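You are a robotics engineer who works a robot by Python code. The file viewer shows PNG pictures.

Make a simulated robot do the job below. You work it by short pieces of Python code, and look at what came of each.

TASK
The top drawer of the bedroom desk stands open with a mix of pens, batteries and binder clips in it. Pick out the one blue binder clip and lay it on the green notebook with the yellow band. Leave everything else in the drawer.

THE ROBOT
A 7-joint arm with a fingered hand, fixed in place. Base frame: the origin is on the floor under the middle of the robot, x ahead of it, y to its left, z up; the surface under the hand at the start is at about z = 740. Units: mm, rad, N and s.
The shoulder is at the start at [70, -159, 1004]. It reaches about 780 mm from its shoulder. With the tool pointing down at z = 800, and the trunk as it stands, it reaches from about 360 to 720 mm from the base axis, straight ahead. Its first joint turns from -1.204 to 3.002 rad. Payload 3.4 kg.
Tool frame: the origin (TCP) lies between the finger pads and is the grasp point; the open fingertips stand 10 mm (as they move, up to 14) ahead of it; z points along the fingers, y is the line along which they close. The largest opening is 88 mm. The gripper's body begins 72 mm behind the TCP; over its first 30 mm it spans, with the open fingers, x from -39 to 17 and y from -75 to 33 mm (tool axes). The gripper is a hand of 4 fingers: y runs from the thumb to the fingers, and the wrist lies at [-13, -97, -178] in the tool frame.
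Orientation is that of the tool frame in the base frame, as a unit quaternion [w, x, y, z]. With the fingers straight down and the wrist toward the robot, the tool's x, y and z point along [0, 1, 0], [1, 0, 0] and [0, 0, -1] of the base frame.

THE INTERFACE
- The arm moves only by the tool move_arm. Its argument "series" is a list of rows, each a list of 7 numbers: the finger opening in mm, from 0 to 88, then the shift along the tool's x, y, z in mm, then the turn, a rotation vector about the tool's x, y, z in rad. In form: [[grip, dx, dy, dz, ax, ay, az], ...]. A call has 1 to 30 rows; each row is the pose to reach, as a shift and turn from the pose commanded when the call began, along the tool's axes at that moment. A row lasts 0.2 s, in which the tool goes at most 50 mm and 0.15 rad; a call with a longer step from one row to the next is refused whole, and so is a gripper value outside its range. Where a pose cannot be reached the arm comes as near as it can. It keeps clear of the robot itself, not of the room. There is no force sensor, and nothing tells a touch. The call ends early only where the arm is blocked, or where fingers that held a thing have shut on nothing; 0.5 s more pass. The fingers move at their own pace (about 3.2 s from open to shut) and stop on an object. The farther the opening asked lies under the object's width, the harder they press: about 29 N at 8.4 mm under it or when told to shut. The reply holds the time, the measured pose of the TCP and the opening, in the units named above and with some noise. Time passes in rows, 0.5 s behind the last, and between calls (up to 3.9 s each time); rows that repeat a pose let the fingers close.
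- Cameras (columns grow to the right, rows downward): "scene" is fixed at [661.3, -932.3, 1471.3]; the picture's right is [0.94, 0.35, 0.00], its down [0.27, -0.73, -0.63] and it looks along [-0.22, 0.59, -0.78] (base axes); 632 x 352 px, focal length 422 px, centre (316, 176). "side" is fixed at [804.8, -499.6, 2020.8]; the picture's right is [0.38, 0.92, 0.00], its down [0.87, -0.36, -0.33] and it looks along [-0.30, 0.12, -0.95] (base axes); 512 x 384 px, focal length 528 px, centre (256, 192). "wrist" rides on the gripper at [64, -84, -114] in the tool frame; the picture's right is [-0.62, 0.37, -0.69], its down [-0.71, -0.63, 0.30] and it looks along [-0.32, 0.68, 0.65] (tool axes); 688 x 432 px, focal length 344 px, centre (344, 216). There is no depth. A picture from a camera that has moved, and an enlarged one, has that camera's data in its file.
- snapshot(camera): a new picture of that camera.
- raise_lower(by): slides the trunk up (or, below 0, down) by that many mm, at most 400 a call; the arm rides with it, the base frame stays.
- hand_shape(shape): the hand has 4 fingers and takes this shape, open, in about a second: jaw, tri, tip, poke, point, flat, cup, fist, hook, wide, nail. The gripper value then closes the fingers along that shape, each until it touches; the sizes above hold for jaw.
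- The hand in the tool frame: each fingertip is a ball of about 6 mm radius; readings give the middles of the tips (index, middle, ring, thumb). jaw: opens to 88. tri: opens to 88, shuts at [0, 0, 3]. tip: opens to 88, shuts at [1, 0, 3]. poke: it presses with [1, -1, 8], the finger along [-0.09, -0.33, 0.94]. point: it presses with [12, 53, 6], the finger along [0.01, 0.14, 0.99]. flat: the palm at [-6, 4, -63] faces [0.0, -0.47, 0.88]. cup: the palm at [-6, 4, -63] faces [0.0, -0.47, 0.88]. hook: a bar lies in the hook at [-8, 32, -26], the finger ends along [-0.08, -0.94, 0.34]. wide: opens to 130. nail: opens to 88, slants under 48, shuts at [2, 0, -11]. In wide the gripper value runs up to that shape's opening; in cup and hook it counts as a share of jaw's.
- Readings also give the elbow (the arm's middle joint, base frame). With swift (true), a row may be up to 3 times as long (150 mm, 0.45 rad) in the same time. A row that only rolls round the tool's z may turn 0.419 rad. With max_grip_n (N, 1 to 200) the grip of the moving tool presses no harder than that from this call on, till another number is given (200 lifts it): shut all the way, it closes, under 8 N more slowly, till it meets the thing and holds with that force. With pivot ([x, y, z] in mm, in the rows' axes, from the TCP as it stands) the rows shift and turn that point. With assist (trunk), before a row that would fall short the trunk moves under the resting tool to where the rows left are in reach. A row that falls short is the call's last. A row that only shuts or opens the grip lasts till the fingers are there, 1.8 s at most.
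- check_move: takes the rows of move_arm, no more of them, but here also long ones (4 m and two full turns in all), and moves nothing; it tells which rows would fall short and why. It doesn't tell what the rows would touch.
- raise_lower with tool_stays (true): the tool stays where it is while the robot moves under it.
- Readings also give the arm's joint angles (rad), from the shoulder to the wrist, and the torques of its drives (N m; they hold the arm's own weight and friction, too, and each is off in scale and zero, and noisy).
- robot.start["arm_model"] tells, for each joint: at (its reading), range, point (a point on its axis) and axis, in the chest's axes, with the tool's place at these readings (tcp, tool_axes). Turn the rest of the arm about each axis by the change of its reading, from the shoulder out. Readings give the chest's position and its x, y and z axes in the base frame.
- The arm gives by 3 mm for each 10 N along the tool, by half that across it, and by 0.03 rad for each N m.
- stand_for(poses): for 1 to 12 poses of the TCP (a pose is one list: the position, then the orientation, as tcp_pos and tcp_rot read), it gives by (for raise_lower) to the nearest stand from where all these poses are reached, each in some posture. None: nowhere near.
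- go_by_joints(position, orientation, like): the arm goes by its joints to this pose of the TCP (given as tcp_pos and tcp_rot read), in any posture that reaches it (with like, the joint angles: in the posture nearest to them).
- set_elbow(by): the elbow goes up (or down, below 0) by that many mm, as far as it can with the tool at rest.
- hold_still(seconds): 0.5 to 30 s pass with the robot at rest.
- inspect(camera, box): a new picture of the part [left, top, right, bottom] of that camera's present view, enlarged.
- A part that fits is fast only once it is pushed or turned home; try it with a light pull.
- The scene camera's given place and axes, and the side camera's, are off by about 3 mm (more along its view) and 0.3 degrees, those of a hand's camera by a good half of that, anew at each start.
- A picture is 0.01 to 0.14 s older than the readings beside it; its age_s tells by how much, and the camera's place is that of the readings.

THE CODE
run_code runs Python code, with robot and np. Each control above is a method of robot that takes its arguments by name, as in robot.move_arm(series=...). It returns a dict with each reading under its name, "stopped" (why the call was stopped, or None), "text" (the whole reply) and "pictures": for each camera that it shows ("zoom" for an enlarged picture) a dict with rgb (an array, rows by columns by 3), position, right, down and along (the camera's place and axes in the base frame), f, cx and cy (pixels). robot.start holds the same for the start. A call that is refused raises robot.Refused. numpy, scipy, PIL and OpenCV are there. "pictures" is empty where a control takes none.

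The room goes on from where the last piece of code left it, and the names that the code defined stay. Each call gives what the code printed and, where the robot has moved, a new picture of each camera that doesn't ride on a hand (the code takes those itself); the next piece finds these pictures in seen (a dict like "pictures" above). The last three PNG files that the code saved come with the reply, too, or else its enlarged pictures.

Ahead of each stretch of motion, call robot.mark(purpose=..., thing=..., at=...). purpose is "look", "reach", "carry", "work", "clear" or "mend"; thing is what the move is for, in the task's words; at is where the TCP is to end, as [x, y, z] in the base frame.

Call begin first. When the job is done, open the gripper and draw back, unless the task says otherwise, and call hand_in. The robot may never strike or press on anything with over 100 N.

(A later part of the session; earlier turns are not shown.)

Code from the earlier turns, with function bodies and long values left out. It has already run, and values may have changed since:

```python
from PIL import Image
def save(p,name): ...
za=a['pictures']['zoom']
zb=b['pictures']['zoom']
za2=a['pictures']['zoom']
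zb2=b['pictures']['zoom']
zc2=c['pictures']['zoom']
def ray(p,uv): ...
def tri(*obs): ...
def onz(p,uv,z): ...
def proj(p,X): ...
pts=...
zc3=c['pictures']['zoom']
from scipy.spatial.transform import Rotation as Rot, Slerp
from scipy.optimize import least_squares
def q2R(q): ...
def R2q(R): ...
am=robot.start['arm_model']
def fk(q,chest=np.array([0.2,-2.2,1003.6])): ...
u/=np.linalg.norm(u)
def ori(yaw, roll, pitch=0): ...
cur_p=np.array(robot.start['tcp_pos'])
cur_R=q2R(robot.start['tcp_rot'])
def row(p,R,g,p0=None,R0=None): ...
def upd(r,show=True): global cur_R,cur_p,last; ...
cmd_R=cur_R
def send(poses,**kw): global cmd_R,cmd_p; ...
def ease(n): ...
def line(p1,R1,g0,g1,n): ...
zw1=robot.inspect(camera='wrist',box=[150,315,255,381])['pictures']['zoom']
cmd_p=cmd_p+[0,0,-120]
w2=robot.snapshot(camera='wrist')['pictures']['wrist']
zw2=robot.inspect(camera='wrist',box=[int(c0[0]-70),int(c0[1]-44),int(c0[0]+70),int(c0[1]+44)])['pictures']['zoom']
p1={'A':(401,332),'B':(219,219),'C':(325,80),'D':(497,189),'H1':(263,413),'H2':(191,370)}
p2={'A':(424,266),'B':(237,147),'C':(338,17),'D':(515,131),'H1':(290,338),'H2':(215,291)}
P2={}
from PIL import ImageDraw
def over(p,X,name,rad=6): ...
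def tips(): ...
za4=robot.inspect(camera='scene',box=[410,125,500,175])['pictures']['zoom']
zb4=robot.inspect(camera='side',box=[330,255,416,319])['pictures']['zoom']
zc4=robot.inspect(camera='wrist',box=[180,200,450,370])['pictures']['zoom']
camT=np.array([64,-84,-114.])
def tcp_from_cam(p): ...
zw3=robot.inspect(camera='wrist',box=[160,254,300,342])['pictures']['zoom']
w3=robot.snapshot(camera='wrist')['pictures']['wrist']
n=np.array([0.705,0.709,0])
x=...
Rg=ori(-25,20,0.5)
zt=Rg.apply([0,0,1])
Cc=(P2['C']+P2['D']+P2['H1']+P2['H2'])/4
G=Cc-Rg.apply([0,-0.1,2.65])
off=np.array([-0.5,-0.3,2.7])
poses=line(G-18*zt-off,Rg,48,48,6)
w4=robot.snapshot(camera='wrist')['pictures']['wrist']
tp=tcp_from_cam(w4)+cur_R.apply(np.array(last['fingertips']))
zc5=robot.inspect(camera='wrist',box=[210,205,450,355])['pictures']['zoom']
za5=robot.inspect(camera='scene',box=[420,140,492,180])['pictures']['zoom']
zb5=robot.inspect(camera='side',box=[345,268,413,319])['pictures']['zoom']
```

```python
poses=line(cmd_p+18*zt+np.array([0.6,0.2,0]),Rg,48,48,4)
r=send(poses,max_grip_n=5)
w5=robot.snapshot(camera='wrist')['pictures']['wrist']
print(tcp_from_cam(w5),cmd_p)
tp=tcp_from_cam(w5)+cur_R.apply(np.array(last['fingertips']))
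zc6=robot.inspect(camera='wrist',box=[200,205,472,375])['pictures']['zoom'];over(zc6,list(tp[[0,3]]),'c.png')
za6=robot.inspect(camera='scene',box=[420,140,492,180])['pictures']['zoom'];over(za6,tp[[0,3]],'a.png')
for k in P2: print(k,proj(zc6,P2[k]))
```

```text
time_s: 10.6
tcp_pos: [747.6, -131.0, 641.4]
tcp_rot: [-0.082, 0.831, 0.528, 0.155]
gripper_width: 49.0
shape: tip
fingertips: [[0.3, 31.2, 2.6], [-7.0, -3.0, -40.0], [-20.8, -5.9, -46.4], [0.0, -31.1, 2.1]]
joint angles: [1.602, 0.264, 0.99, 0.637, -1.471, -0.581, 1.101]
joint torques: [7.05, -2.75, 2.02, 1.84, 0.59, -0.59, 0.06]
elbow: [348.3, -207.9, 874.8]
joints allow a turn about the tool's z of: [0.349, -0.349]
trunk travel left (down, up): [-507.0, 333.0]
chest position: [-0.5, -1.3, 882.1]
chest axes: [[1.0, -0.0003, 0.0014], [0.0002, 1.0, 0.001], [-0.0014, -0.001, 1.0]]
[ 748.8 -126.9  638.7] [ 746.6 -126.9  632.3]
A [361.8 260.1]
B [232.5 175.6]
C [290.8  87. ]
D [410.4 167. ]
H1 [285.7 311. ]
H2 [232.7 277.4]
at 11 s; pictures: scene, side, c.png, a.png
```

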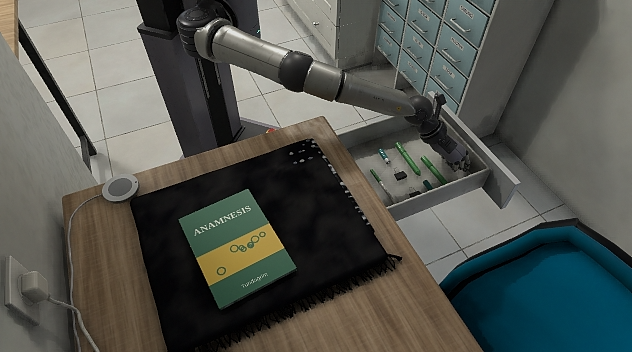

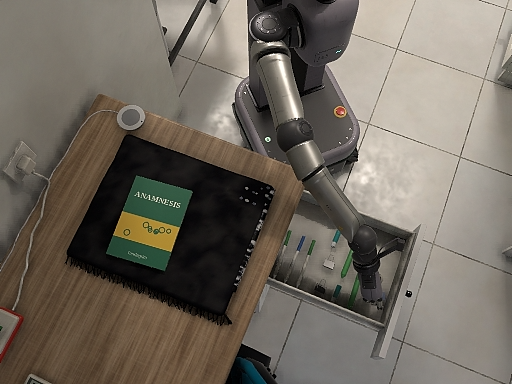

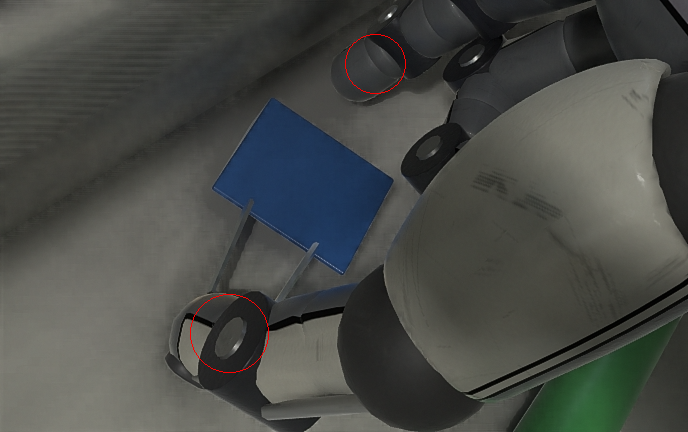

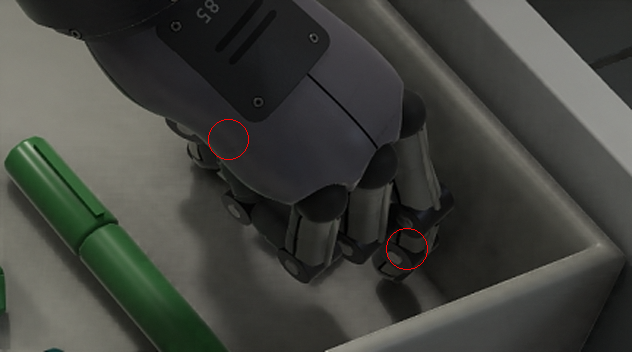

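```python
def jac(q,X,chest):
    T=np.eye(4);J=[]
    for i in range(7):
        p=np.array(am['point'][i]);ax=np.array(am['axis'][i]);ax/=np.linalg.norm(ax)
        pw=(T@np.r_[p,1])[:3]+chest;aw=T[:3,:3]@ax
        J.append(np.cross(aw,(X-pw)/1000))
        R=Rot.from_rotvec(ax*(q[i]-am['at'][i])).as_matrix()
        M=np.eye(4);M[:3,:3]=R;M[:3,3]=p-R@p;T=T@M
    return np.array(J)
dt=np.array(last['joint torques'])-np.array([14.47,-0.49,4.05,-1.69,0.07,0.13,0.13])
for nm,X in (('index',tp[0]),('thumb',tp[3])):
    J=jac(last['joint angles'],X-[0,0,8],np.array(last['chest position']))
    F=np.linalg.lstsq(J,-dt,rcond=None)[0];print(nm,F,np.round(J@F+dt,2).tolist())
import cv2
def pnp(p,obs):
    ks=list(obs);O=np.array([P2[k] for k in ks]);c=O.mean(0)
    def f(x): return np.concatenate([proj(p,c+x[:3]+Rot.from_rotvec([0,0,x[3]]).apply(o-c))-obs[k] for k,o in zip(ks,O)])
    s=least_squares(f,np.zeros(4));return s.x,np.abs(s.fun).max()
for p,o in ((zw2,p2),(zc5,{'A':(313,289),'B':(174,199),'C':(239,104),'D':(368,190),'H2':(168,306)}),(zc6,{'A':(342,276),'B':(212,188),'C':(272,97),'D':(394,179)})):
    x,e=pnp(p,o);print(x,e,'clip centre in tool',cur_R.inv().apply(Cc+x[:3]-p['position'])+camT)
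z=robot.inspect(camera='wrist',box=[300,205,390,262])['pictures']['zoom'];im=np.clip(np.asarray(z['rgb'])*2.0,0,255);Image.fromarray(im.astype(np.uint8)).save('c.png')
z=robot.inspect(camera='scene',box=[436,150,481,175])['pictures']['zoom'];im=np.clip(np.asarray(z['rgb'])*2.0,0,255);Image.fromarray(im.astype(np.uint8)).save('a.png')
```

```text
index [-2.2 -3.1 11.6] [0.21, -0.13, -0.64, 0.18, -0.07, 0.16, 0.03]
thumb [ 0.7 -3.3 11.3] [0.15, -0.06, -0.44, 0.1, 0.18, 0.14, 0.12]
[ 2.4 -0.5 -0.3  0. ] 0.6907271180400585 clip centre in tool [-0.1  2.8 91.9]
[ 0.3 -0.6  0.6  0. ] 1.1351118568120455 clip centre in tool [-0.5 -2.7 21.1]
[-3.2  3.6 -0.1 -0. ] 1.1149665736821817 clip centre in tool [-1.2 -7.5  6.1]
at 11 s; pictures: c.png, a.png
```

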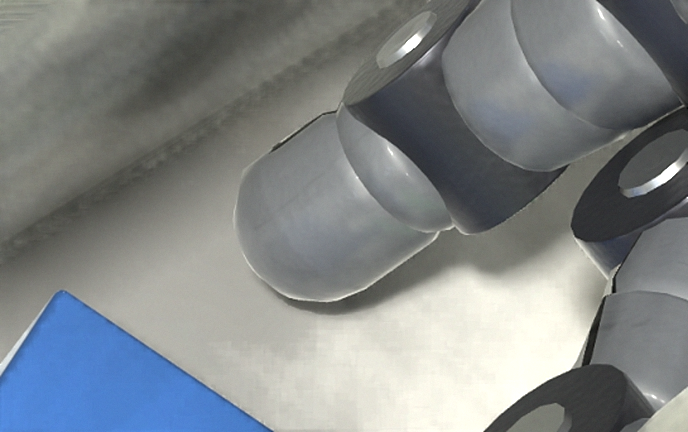

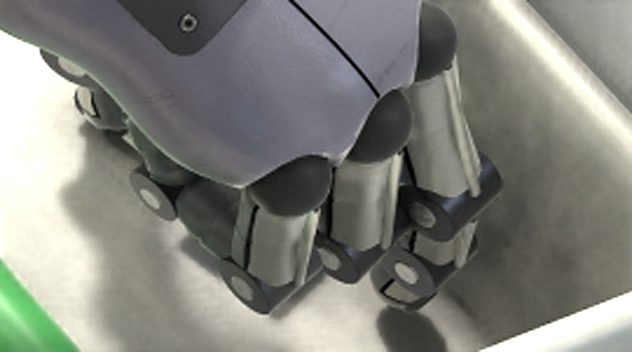

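```python
zb6=robot.inspect(camera='side',box=[345,268,413,319])['pictures']['zoom']
r=send([(cmd_p-5.0*zt,Rg,48)])
w6=robot.snapshot(camera='wrist')['pictures']['wrist']
print(tcp_from_cam(w6),cmd_p)
tp=tcp_from_cam(w6)+cur_R.apply(np.array(last['fingertips']))
zc7=robot.inspect(camera='wrist',box=[200,205,472,375])['pictures']['zoom'];over(zc7,list(tp[[0,3]]),'c.png')
def bright(z,name,k=2.0): Image.fromarray(np.clip(np.asarray(z['rgb'])*k,0,255).astype(np.uint8)).save(name)
z=robot.inspect(camera='scene',box=[436,150,481,175])['pictures']['zoom'];bright(z,'a.png')
zb7=robot.inspect(camera='side',box=[345,268,413,319])['pictures']['zoom']
Image.fromarray(np.hstack([np.asarray(q['rgb'])[:,150:400] for q in (zb5,zb6,zb7)]).astype(np.uint8)).save('b.png')
```

```text
time_s: 11.7
tcp_pos: [743.6, -129.6, 639.1]
tcp_rot: [-0.089, 0.831, 0.529, 0.148]
gripper_width: 49.0
shape: tip
fingertips: [[-0.1, 30.2, 4.3], [-7.0, -3.0, -40.0], [-20.8, -5.9, -46.4], [0.0, -31.1, 2.1]]
joint angles: [1.613, 0.276, 0.986, 0.67, -1.468, -0.592, 1.105]
joint torques: [15.2, 0.31, 3.59, -1.28, -0.07, 0.33, 0.09]
elbow: [345.6, -212.5, 880.1]
joints allow a turn about the tool's z of: [0.349, -0.349]
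trunk travel left (down, up): [-507.0, 333.0]
chest position: [-0.1, -1.8, 882.6]
chest axes: [[1.0, 0.0001, -0.0012], [-0.0001, 1.0, 0.001], [0.0012, -0.001, 1.0]]
[ 744.5 -128.9  638.6] [ 745.8 -128.4  637. ]
at 12 s; pictures: scene, side, c.png, a.png, b.png
```

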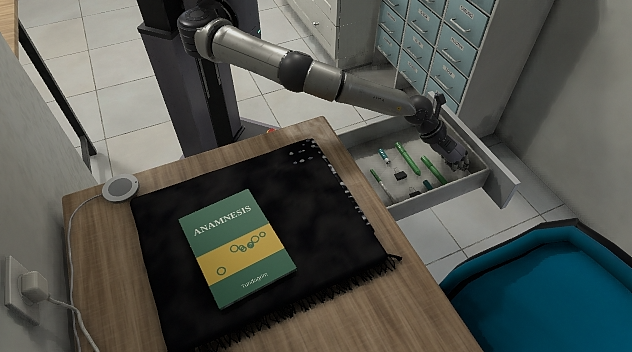

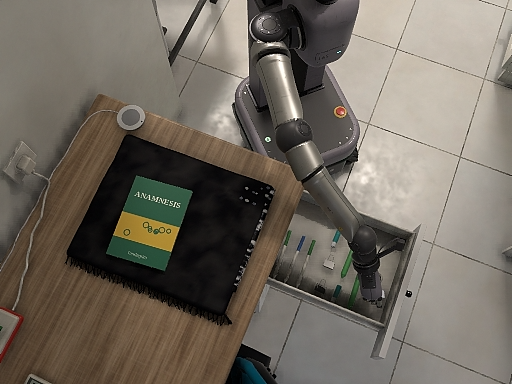

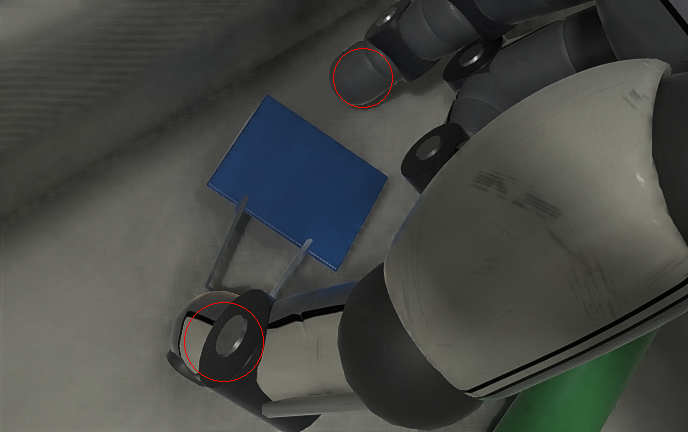

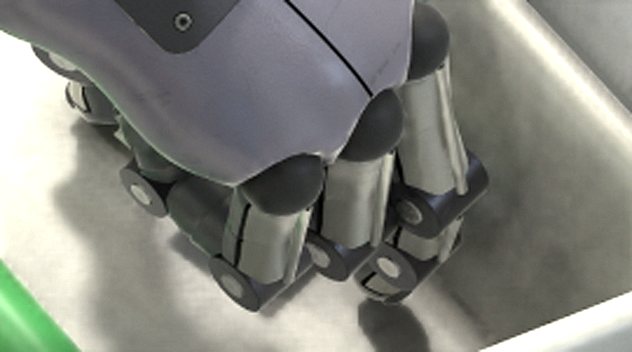

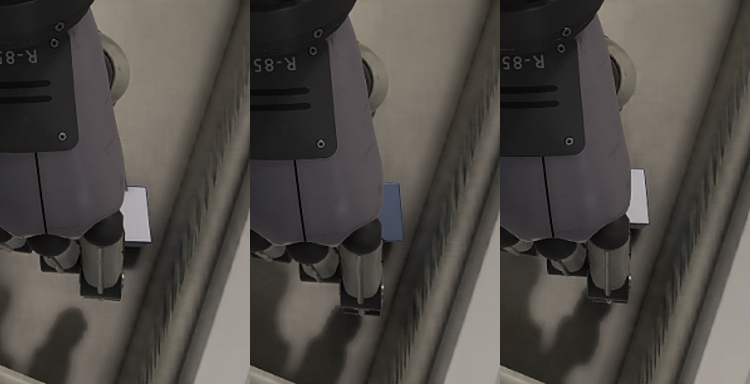

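```python
def pnp6(p,obs,R_=None):
    ks=list(obs);O=np.array([P2[k] for k in ks]);c=Cc
    B=np.array([u,np.cross([0,0,1],u),[0,0,1]]).T
    def T(x,o): return c+x[:3]+Rot.from_rotvec(B@x[3:]).apply(o-c)
    def f(x): return np.concatenate([proj(p,T(x,o))-obs[k] for k,o in zip(ks,O)])
    s=least_squares(f,np.zeros(6))
    print(s.x[:3],np.degrees(s.x[3:]),np.abs(s.fun).max())
    for k in P2: print('  ',k,cur_R.inv().apply(T(s.x,P2[k])-p['position'])+camT)
pnp6(zc5,{'A':(313,289),'B':(174,199),'C':(239,104),'D':(368,190),'H2':(168,306)})
pnp6(zc6,{'A':(342,276),'B':(212,188),'C':(272,97),'D':(394,179)})
pnp6(zc7,{'A':(336,271),'B':(207,184),'C':(267,95),'D':(388,177),'H2':(207,287)})
z8=robot.inspect(camera='wrist',box=[235,280,365,362])['pictures']['zoom'];bright(z8,'c.png',2.2)
z9=robot.inspect(camera='scene',box=[428,146,464,166])['pictures']['zoom'];bright(z9,'a.png',1.5)
Image.fromarray(np.clip(2.0*np.hstack([np.asarray(q['rgb'])[:,130:480] for q in (zc6,zc7)]),0,255).astype(np.uint8)).resize((1400,864),Image.LANCZOS).save('b.png')
```

```text
[ 0.2 -0.5  0.9] [-1.   0.7 -0.2] 0.7764926713939815
   A [-13.1  -1.7  16.2]
   B [12.9 -1.9 26. ]
   C [14.6 17.8 21.2]
   D [-11.3  18.1  11.7]
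   H1 [ -4.9 -18.   18.3]
   H2 [  4.9 -18.2  22. ]
[-3.4  3.7  0.1] [ 1.7 -0.5  0.4] 0.7404517853994435
   A [-14.2  -6.7   2. ]
   B [12.3 -7.1 10.6]
   C [14.  12.4  5.4]
   D [-12.3  13.1  -2.9]
   H1 [ -6.1 -23.1   4. ]
   H2 [  3.9 -23.3   7.3]
[-5.3  1.5 -0.3] [1.2 2.4 0.2] 1.1512782670005208
   A [-14.1  -6.8   3.7]
   B [12.4 -7.2 12.5]
   C [13.7 12.6  8.3]
   D [-12.5  13.1  -0.2]
   H1 [ -5.7 -23.2   5.1]
   H2 [  4.3 -23.4   8.4]
at 12 s; pictures: c.png, a.png, b.png
```

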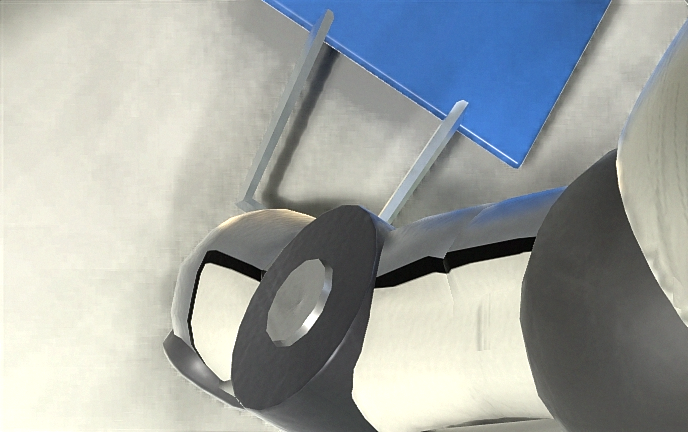

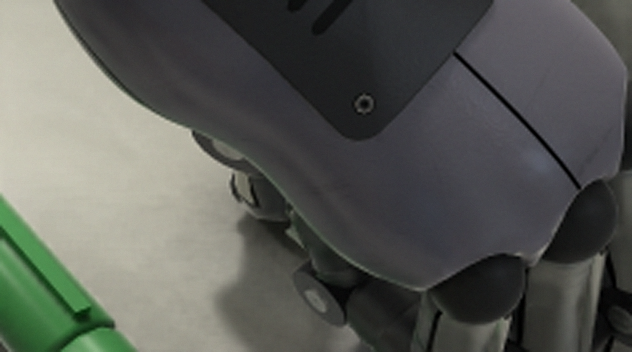

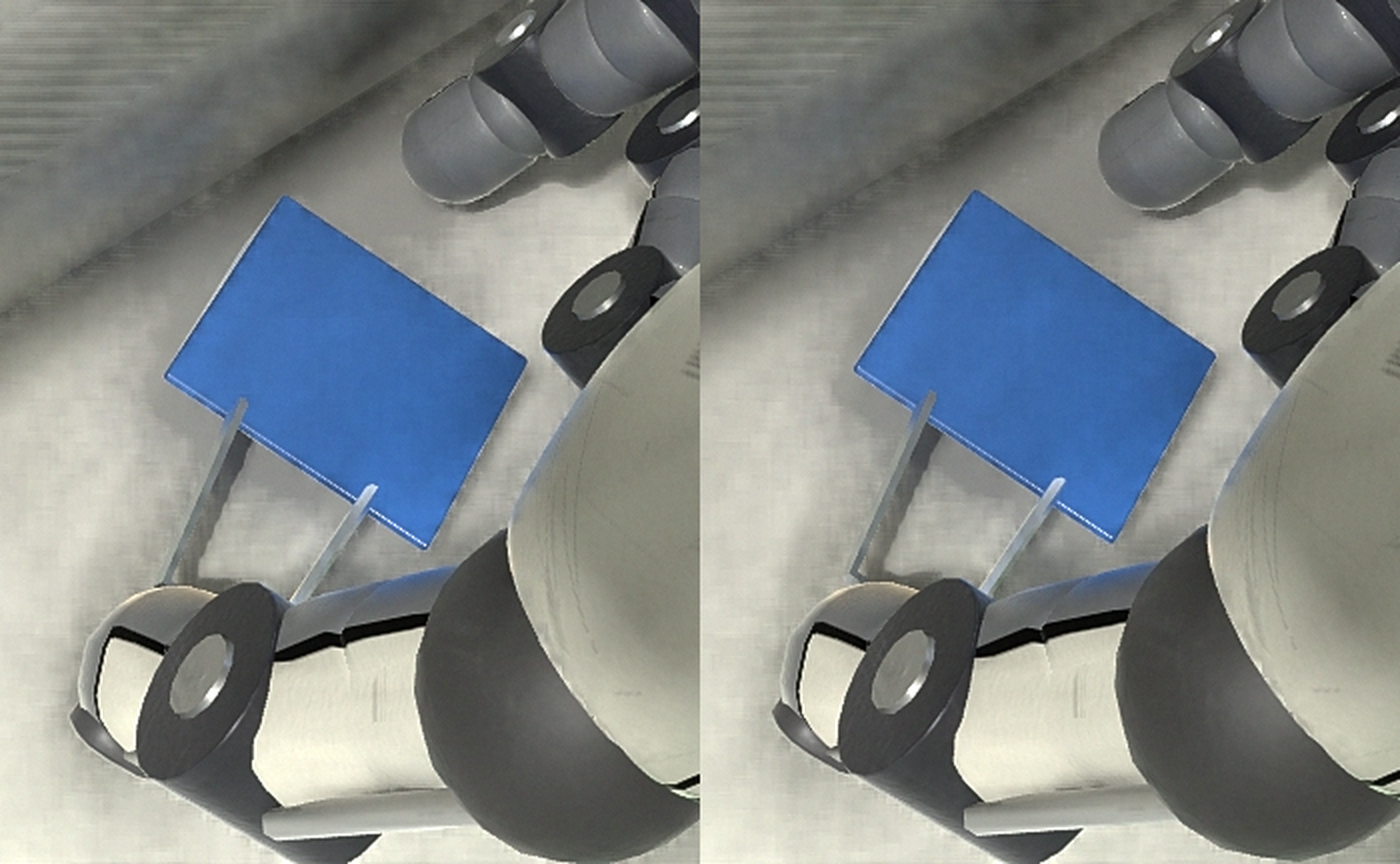

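```python
Image.fromarray(np.clip(1.5*np.hstack([np.asarray(q['rgb']) for q in (zb5,zb6,zb7)]),0,255).astype(np.uint8)).save('a.png')
zbn=robot.inspect(camera='side',box=[270,200,430,350])['pictures']['zoom']
Image.fromarray(np.hstack([np.asarray(q['rgb']) for q in (zb,zbn)]).astype(np.uint8)).save('b.png')
w7=robot.snapshot(camera='wrist')['pictures']['wrist']
Image.fromarray(np.clip(1.5*np.vstack([np.asarray(q['rgb']) for q in (w5,w7)]),0,255).astype(np.uint8)).save('c.png')
```

```text
at 12 s; pictures: a.png, b.png, c.png
```

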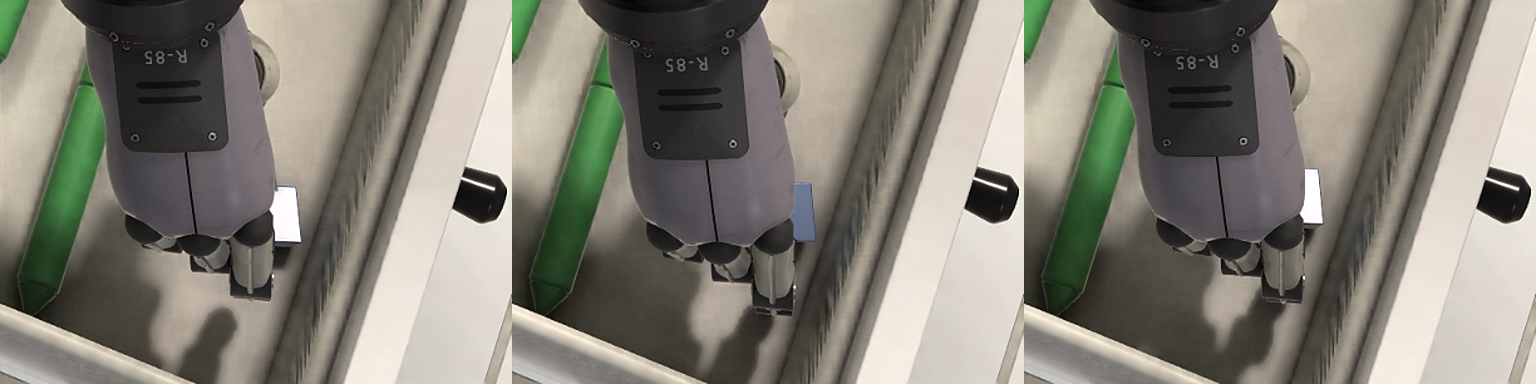

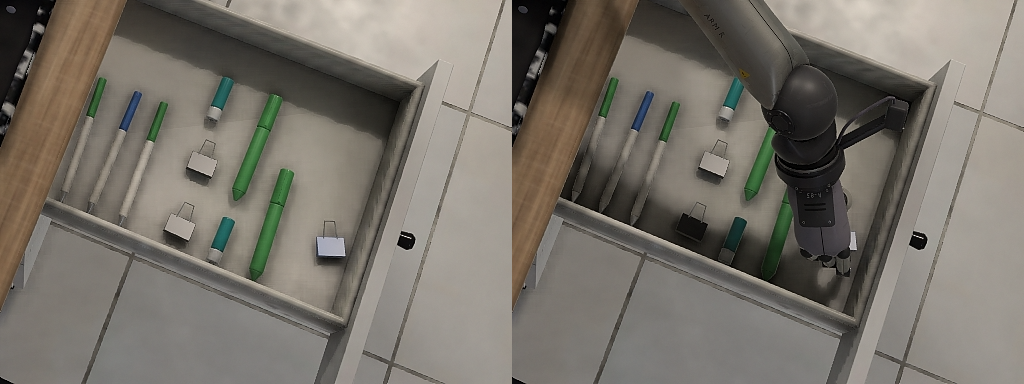

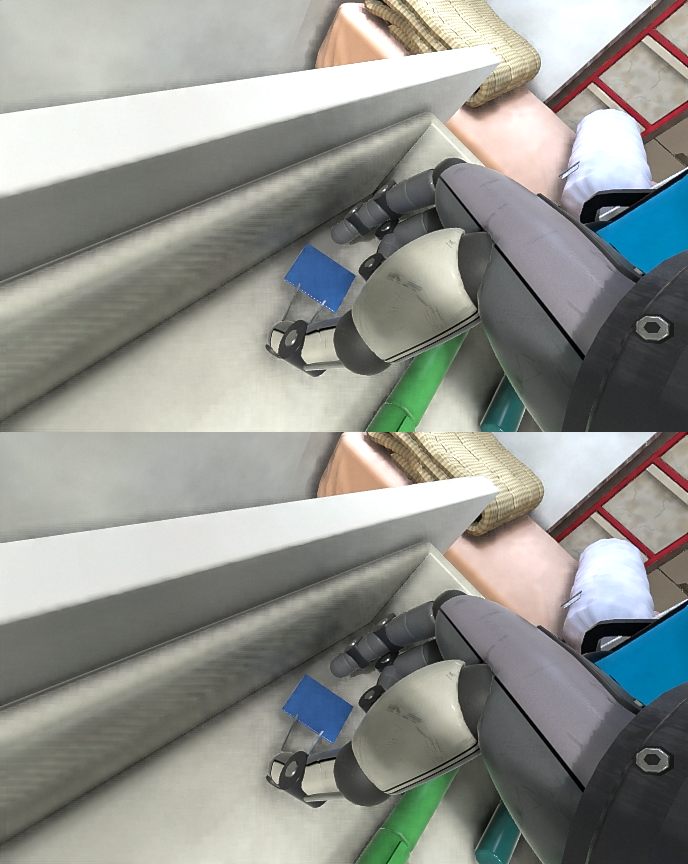

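```python
r=send([(cmd_p,Rg,0)],max_grip_n=6)
w8=robot.snapshot(camera='wrist')['pictures']['wrist']
tp=tcp_from_cam(w8)+cur_R.apply(np.array(last['fingertips']))
zc8=robot.inspect(camera='wrist',box=[200,205,472,375])['pictures']['zoom'];bright(zc8,'c.png')
z=robot.inspect(camera='scene',box=[436,150,481,175])['pictures']['zoom'];bright(z,'a.png')
```

```text
time_s: 12.9
tcp_pos: [743.4, -129.6, 639.2]
tcp_rot: [-0.088, 0.831, 0.529, 0.149]
gripper_width: 43.3
shape: tip
fingertips: [[0.3, 27.7, 3.0], [-6.9, -2.6, -44.9], [-21.3, -5.6, -51.7], [-0.1, -28.5, 1.7]]
joint angles: [1.614, 0.278, 0.984, 0.674, -1.47, -0.59, 1.108]
joint torques: [14.74, -0.07, 3.57, -1.61, -0.03, 0.28, 0.12]
elbow: [345.3, -214.5, 879.3]
joints allow a turn about the tool's z of: [0.349, -0.349]
trunk travel left (down, up): [-507.0, 333.0]
chest position: [-0.1, -1.9, 882.7]
chest axes: [[1.0, 0.0, -0.0012], [0.0, 1.0, 0.001], [0.0012, -0.001, 1.0]]
at 13 s; pictures: scene, side, c.png, a.png
```

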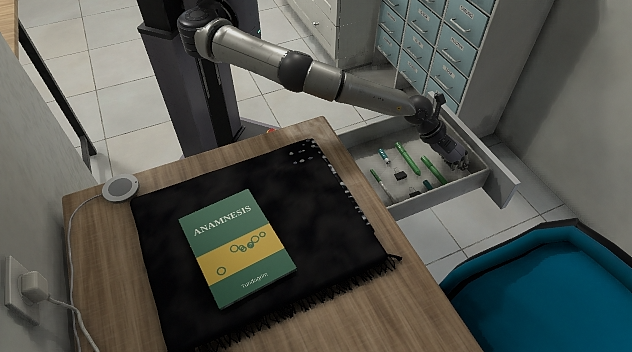

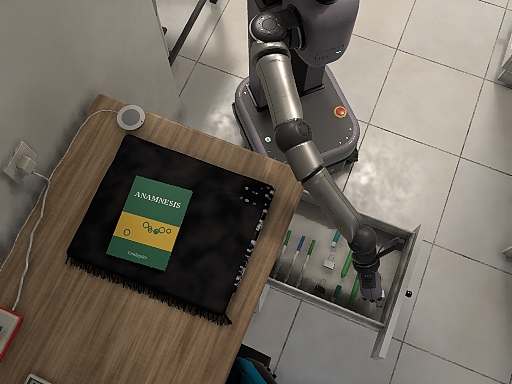

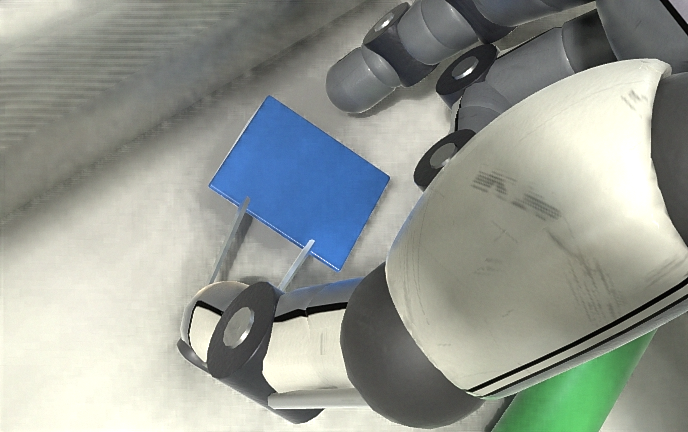

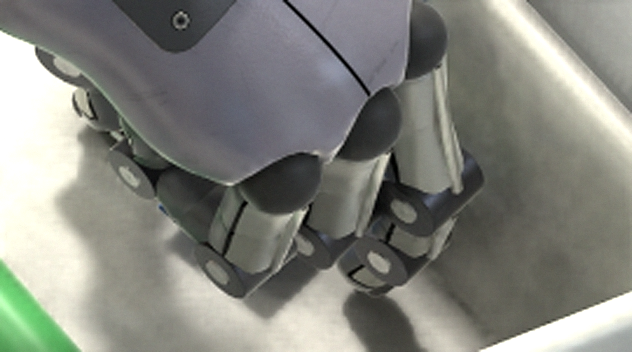

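```python
s=robot.inspect(camera='wrist',box=[200,205,472,375]);print(s['text']);zc9=s['pictures']['zoom'];bright(zc9,'c.png')
z=robot.inspect(camera='scene',box=[436,150,481,175])['pictures']['zoom'];bright(z,'a.png')
print(robot.check_move(series=[[0,0,0,0,0,0,0]])['text'])
```

```text
2.53 times; it has an f, cx and cy of its own
every row is in reach
fingertips at the last pose, as now bent (base frame): [[771.0, -140.0, 636.0], [732.0, -147.0, 679.0], [723.0, -160.0, 680.0], [720.0, -117.0, 637.0]]
at 13 s; pictures: scene, side, c.png, a.png
```

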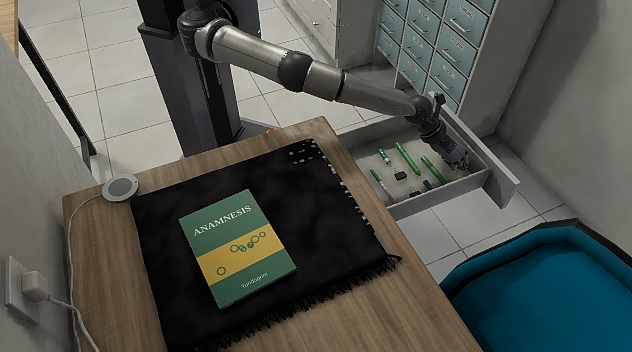

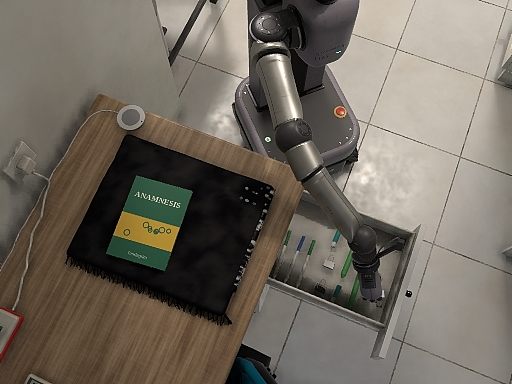

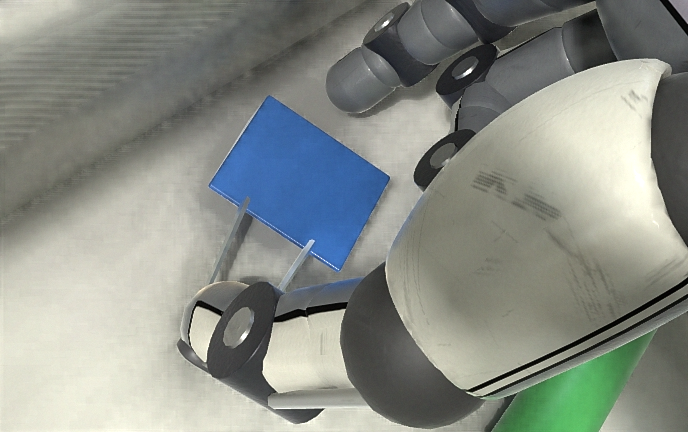

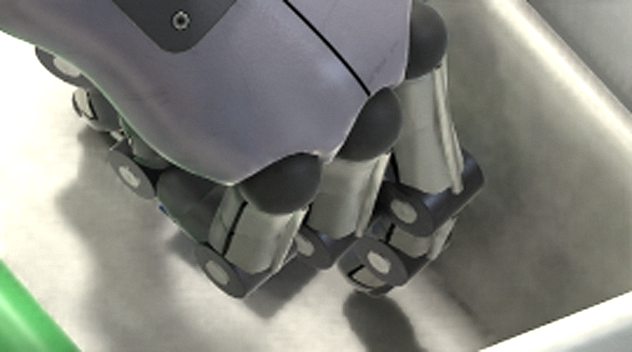

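```python
r=send([(cmd_p,Rg,0)]*4)
w8=robot.snapshot(camera='wrist')['pictures']['wrist']
zc10=robot.inspect(camera='wrist',box=[200,205,472,375])['pictures']['zoom'];bright(zc10,'c.png')
z=robot.inspect(camera='scene',box=[436,150,481,175])['pictures']['zoom'];bright(z,'a.png')
```

```text
time_s: 13.9
tcp_pos: [743.4, -129.5, 639.2]
tcp_rot: [-0.088, 0.831, 0.529, 0.149]
gripper_width: 43.4
shape: tip
fingertips: [[0.3, 27.7, 3.0], [-7.8, -2.0, -48.8], [-20.9, -4.1, -54.7], [-0.1, -28.5, 1.7]]
joint angles: [1.614, 0.278, 0.984, 0.674, -1.47, -0.59, 1.108]
joint torques: [14.74, 0.05, 3.92, -1.82, -0.04, 0.29, 0.14]
elbow: [345.3, -214.5, 879.3]
joints allow a turn about the tool's z of: [0.349, -0.349]
trunk travel left (down, up): [-507.0, 333.0]
chest position: [-0.1, -1.9, 882.7]
chest axes: [[1.0, 0.0, -0.0012], [0.0, 1.0, 0.001], [0.0012, -0.001, 1.0]]
at 14 s; pictures: scene, side, c.png, a.png
```

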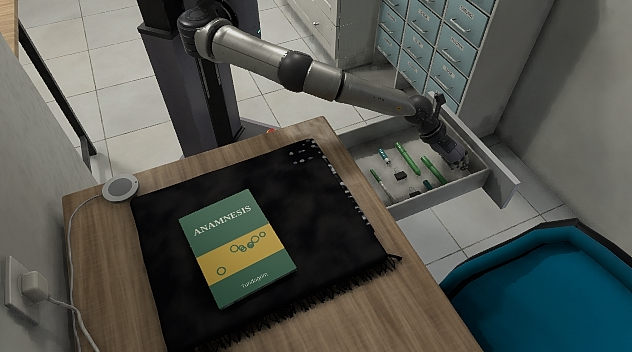

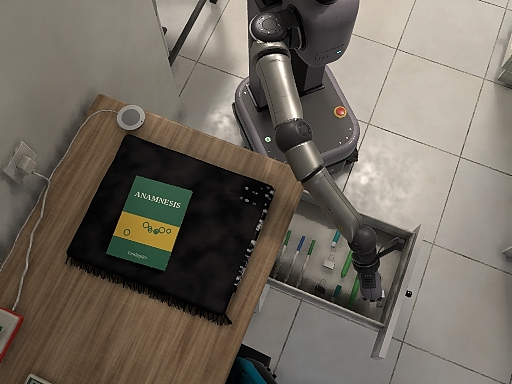

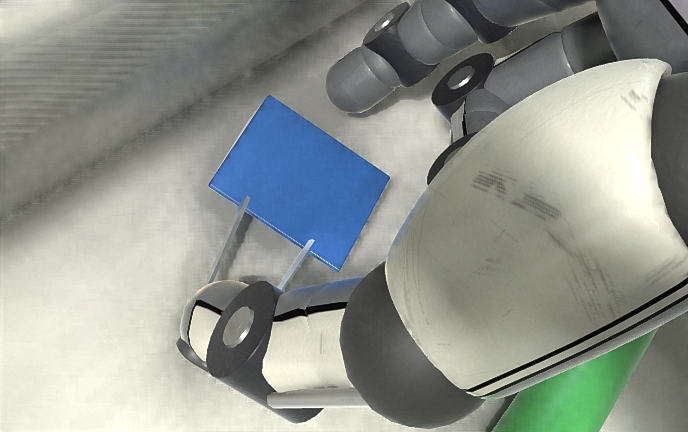

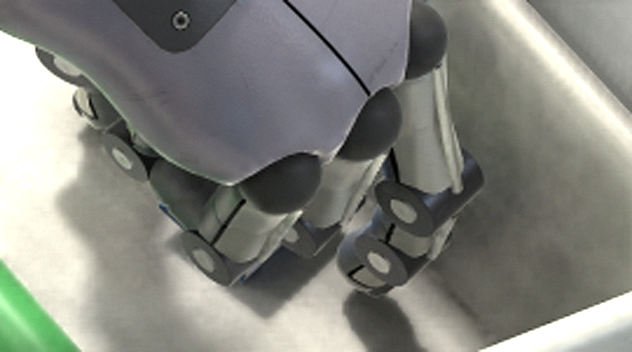

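```python
for k in P2: print(k,(np.array(pts[k][0])-proj(za2,P2[k]))*1170/za2['f'],(np.array(pts[k][1])-proj(zb2,P2[k]))*1440/zb2['f'])
sh=onz(zb2,(185,260),625.4);L=P2['D']-[1.5,1.3,0]-sh;print(sh,L/L[2]*10)
sh=onz(zw1,(540,177),625.4);L2=onz(zw1,p1['D'],636)-sh;print(sh,L2/L2[2]*10)
tp=tips();print(tp)
z=robot.inspect(camera='scene',box=[436,150,481,175])['pictures']['zoom']
z2=dict(z);z2['rgb']=np.clip(np.asarray(z['rgb'])*2.0,0,255)
bias=np.array([-1.5,-1.2,-1.2])
X=[tp[0]+bias,tp[3]+bias]+[t+bias-L/L[2]*(t[2]-625.4) for t in tp[[0,3]]]
over(z2,X,'a.png')
Image.open('a.png').resize((1264,704),Image.LANCZOS).save('a.png')
z2=dict(zc10);z2['rgb']=np.clip(np.asarray(zc10['rgb'])*2.0,0,255)
tpc=tcp_from_cam(zc10)+cur_R.apply(np.array(last['fingertips']))
over(z2,list(tpc[[0,3]])+[t-L/L[2]*(t[2]-625.4) for t in tpc[[0,3]]],'c.png')
z=robot.inspect(camera='side',box=[355,280,403,316])['pictures']['zoom']
z2=dict(z);z2['rgb']=np.clip(np.asarray(z['rgb'])*1.7,0,255);over(z2,X,'b.png')
```

```text
A [-2.4  0.7] [-0.8 -1.5]
B [-2.4  1.1] [-0.7 -1.6]
C [-2.5  1.2] [-0.8 -1.5]
D [-2.7  0.9] [-1.2 -1.3]
H1 [-2.6  0.7] [-0.9 -1.6]
H2 [-2.6  0.9] [-0.8 -1.7]
[ 760.7 -153.3  625.4] [-5.4  5.  10. ]
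[ 761.8 -152.5  625.4] [-5.2  6.8 10. ]
[[ 769.1 -140.1  636.8]
 [ 731.  -150.1  682.4]
 [ 723.  -162.2  683.5]
 [ 717.8 -117.   637.2]]
at 14 s; pictures: a.png, c.png, b.png
```

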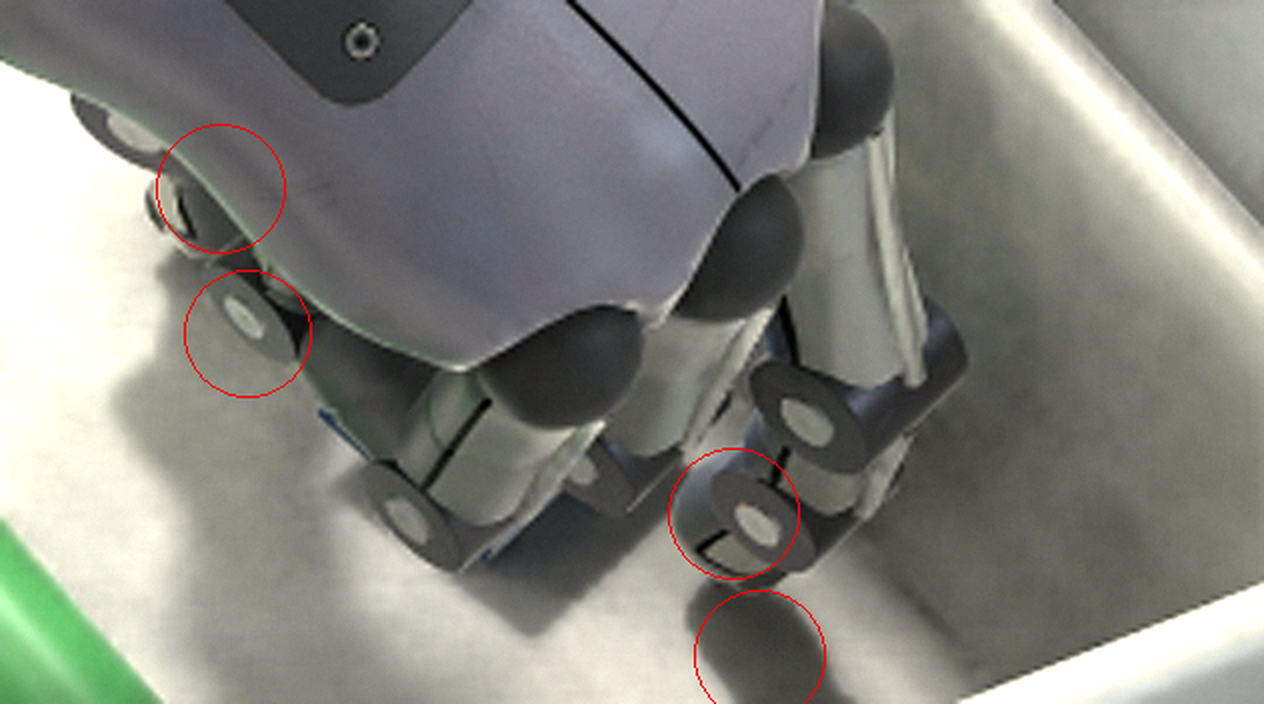

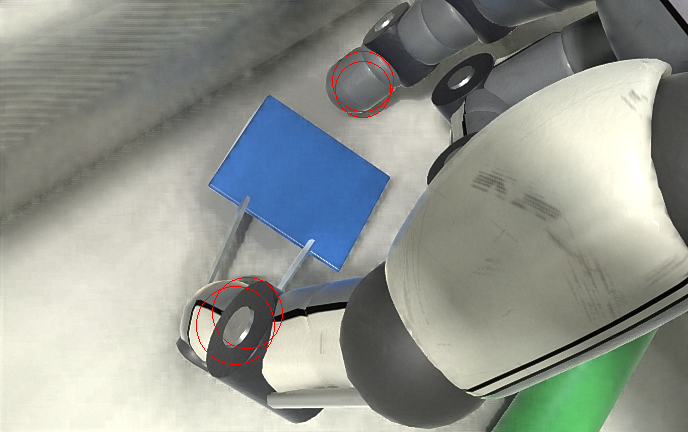

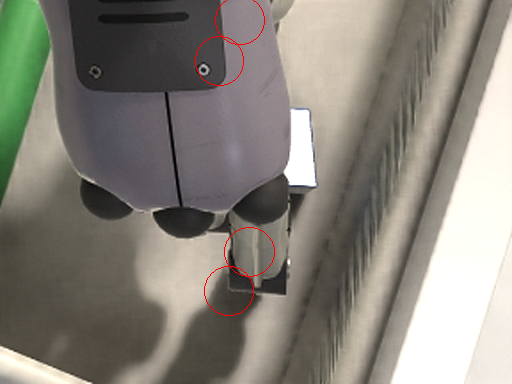

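```python
robot.mark(purpose='carry',thing='blue binder clip',at=[385,-600,783])
p0=cmd_p.copy()
r=send([(p0-zt*d,Rg,0) for d in (4,11,19,27)])
zc11=robot.inspect(camera='wrist',box=[200,205,472,375])['pictures']['zoom'];bright(zc11,'c.png')
z=robot.inspect(camera='scene',box=[430,142,484,172])['pictures']['zoom'];bright(z,'a.png')
```

```text
time_s: 15.2
tcp_pos: [741.9, -137.3, 665.9]
tcp_rot: [-0.088, 0.831, 0.529, 0.149]
gripper_width: 43.4
shape: tip
fingertips: [[0.3, 27.7, 3.0], [-7.8, -2.0, -48.8], [-20.9, -4.1, -54.7], [-0.1, -28.5, 1.7]]
joint angles: [1.689, 0.328, 0.967, 0.759, -1.464, -0.616, 1.122]
joint torques: [14.94, 0.52, 3.9, -1.42, 0.06, 0.19, 0.08]
elbow: [342.1, -227.1, 900.1]
joints allow a turn about the tool's z of: [0.349, -0.349]
trunk travel left (down, up): [-507.0, 333.0]
chest position: [-0.2, -1.9, 882.7]
chest axes: [[1.0, 0.0, -0.0012], [0.0, 1.0, 0.001], [0.0012, -0.001, 1.0]]
at 15 s; pictures: scene, side, c.png, a.png
```

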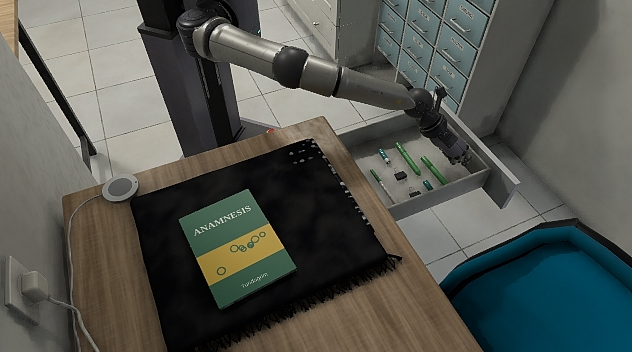

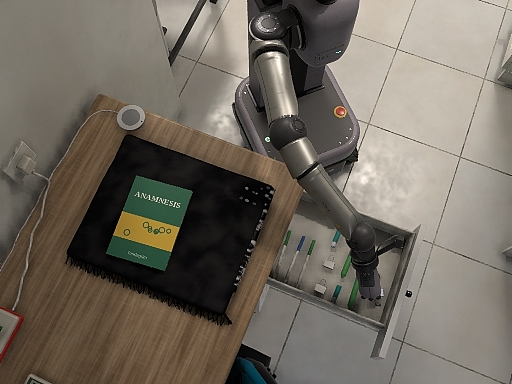

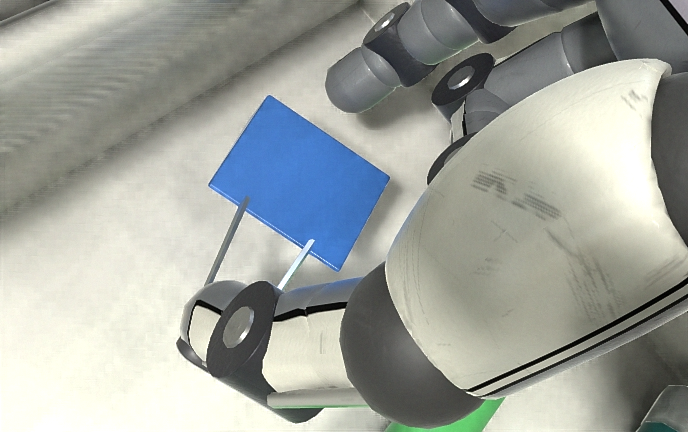

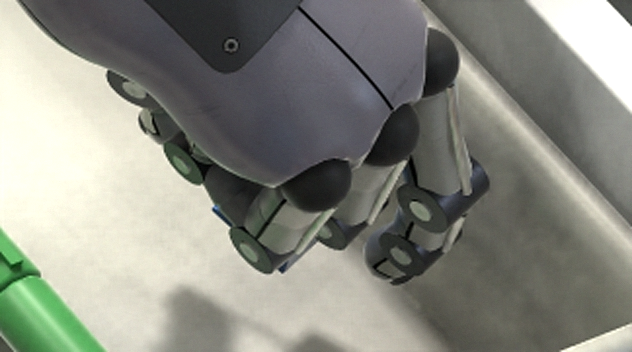

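```python
def blue(p):
    a=np.asarray(p['rgb']).astype(int);m=(a[...,2]>a[...,0]+35)&(a[...,2]>a[...,1]+20)
    m[:225]=0;m[330:]=0;m[:,:265]=0;m[:,375:]=0
    ys,xs=np.nonzero(m);return len(xs),(xs.mean() if len(xs) else 0),(ys.mean() if len(xs) else 0)
b0=blue(robot.snapshot(camera='wrist')['pictures']['wrist'])
r=robot.raise_lower(by=150);upd(r);cmd_p=cmd_p+[0,0,150]
b1=blue(robot.snapshot(camera='wrist')['pictures']['wrist']);print(b0,b1)
Rp=ori(-40,20,0.5)
poses=line([385,-600,826],Rp,0,0,22)
ck=robot.check_move(series=[row(p,R,g,cmd_p,cmd_R) for p,R,g in poses+[(np.array([385,-600,778]),Rp,0)]]);print(ck['text'])
if b1[0]>0.7*b0[0] and 'every row is in reach' in ck['text']:
    r=send(poses)
w9=robot.snapshot(camera='wrist')['pictures']['wrist'];save(w9,'c.png');print(blue(w9))
```

```text
time_s: 17.4
tcp_pos: [741.3, -137.5, 785.0]
tcp_rot: [-0.088, 0.83, 0.53, 0.147]
gripper_width: 24.2
shape: tip
fingertips: [[1.4, 13.7, 1.9], [-7.8, -2.0, -48.8], [-21.1, -2.5, -55.4], [0.7, -14.5, 0.4]]
joint angles: [1.667, 0.335, 1.025, 0.75, -1.511, -0.637, 1.117]
joint torques: [14.59, -0.12, 4.45, -1.38, 0.03, 0.37, 0.05]
elbow: [341.5, -230.2, 1014.0]
trunk travel left (down, up): [-622.0, 218.0]
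chest position: [0.7, -0.3, 1002.6]
chest axes: [[1.0, 0.0, -0.0019], [0.0, 1.0, 0.0011], [0.0019, -0.0011, 1.0]]
stopped: the held thing left the tool; the commanded pose is now the measured one
(2524, np.float64(318.5095087163233), np.float64(276.3446909667195)) (0, 0, 0)
every row is in reach
fingertips at the last pose, as now bent (base frame): [[393.0, -605.0, 750.0], [369.0, -614.0, 788.0], [356.0, -624.0, 790.0], [378.0, -595.0, 751.0]]
(0, 0, 0)
at 18 s; pictures: scene, side, c.png
```

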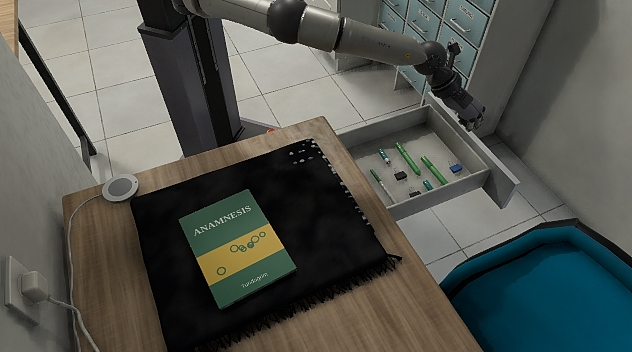

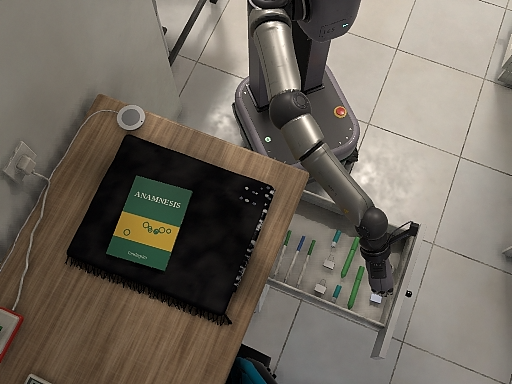

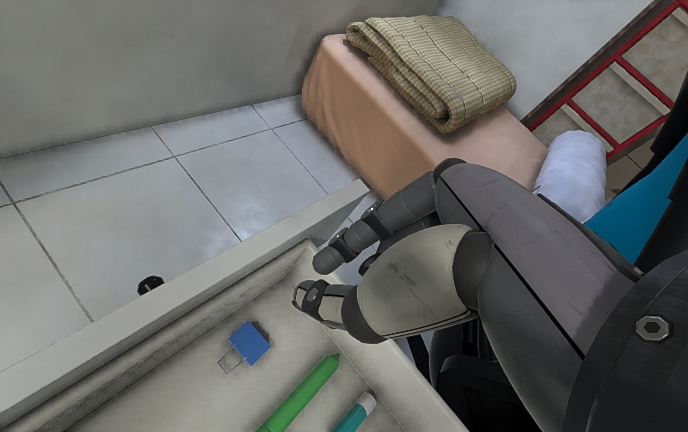

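```python
cmd_p=cur_p.copy();cmd_R=cur_R
za10=robot.inspect(camera='scene',box=[430,152,484,182])['pictures']['zoom'];save(za10,'a.png')
zb10=robot.inspect(camera='side',box=[348,278,404,320])['pictures']['zoom'];save(zb10,'b.png')
zw10=robot.inspect(camera='wrist',box=[185,300,313,380])['pictures']['zoom'];save(zw10,'c.png')
print(tcp_from_cam(zw10))
```

```text
[ 742.  -138.4  787.7]
at 18 s; pictures: a.png, b.png, c.png
```

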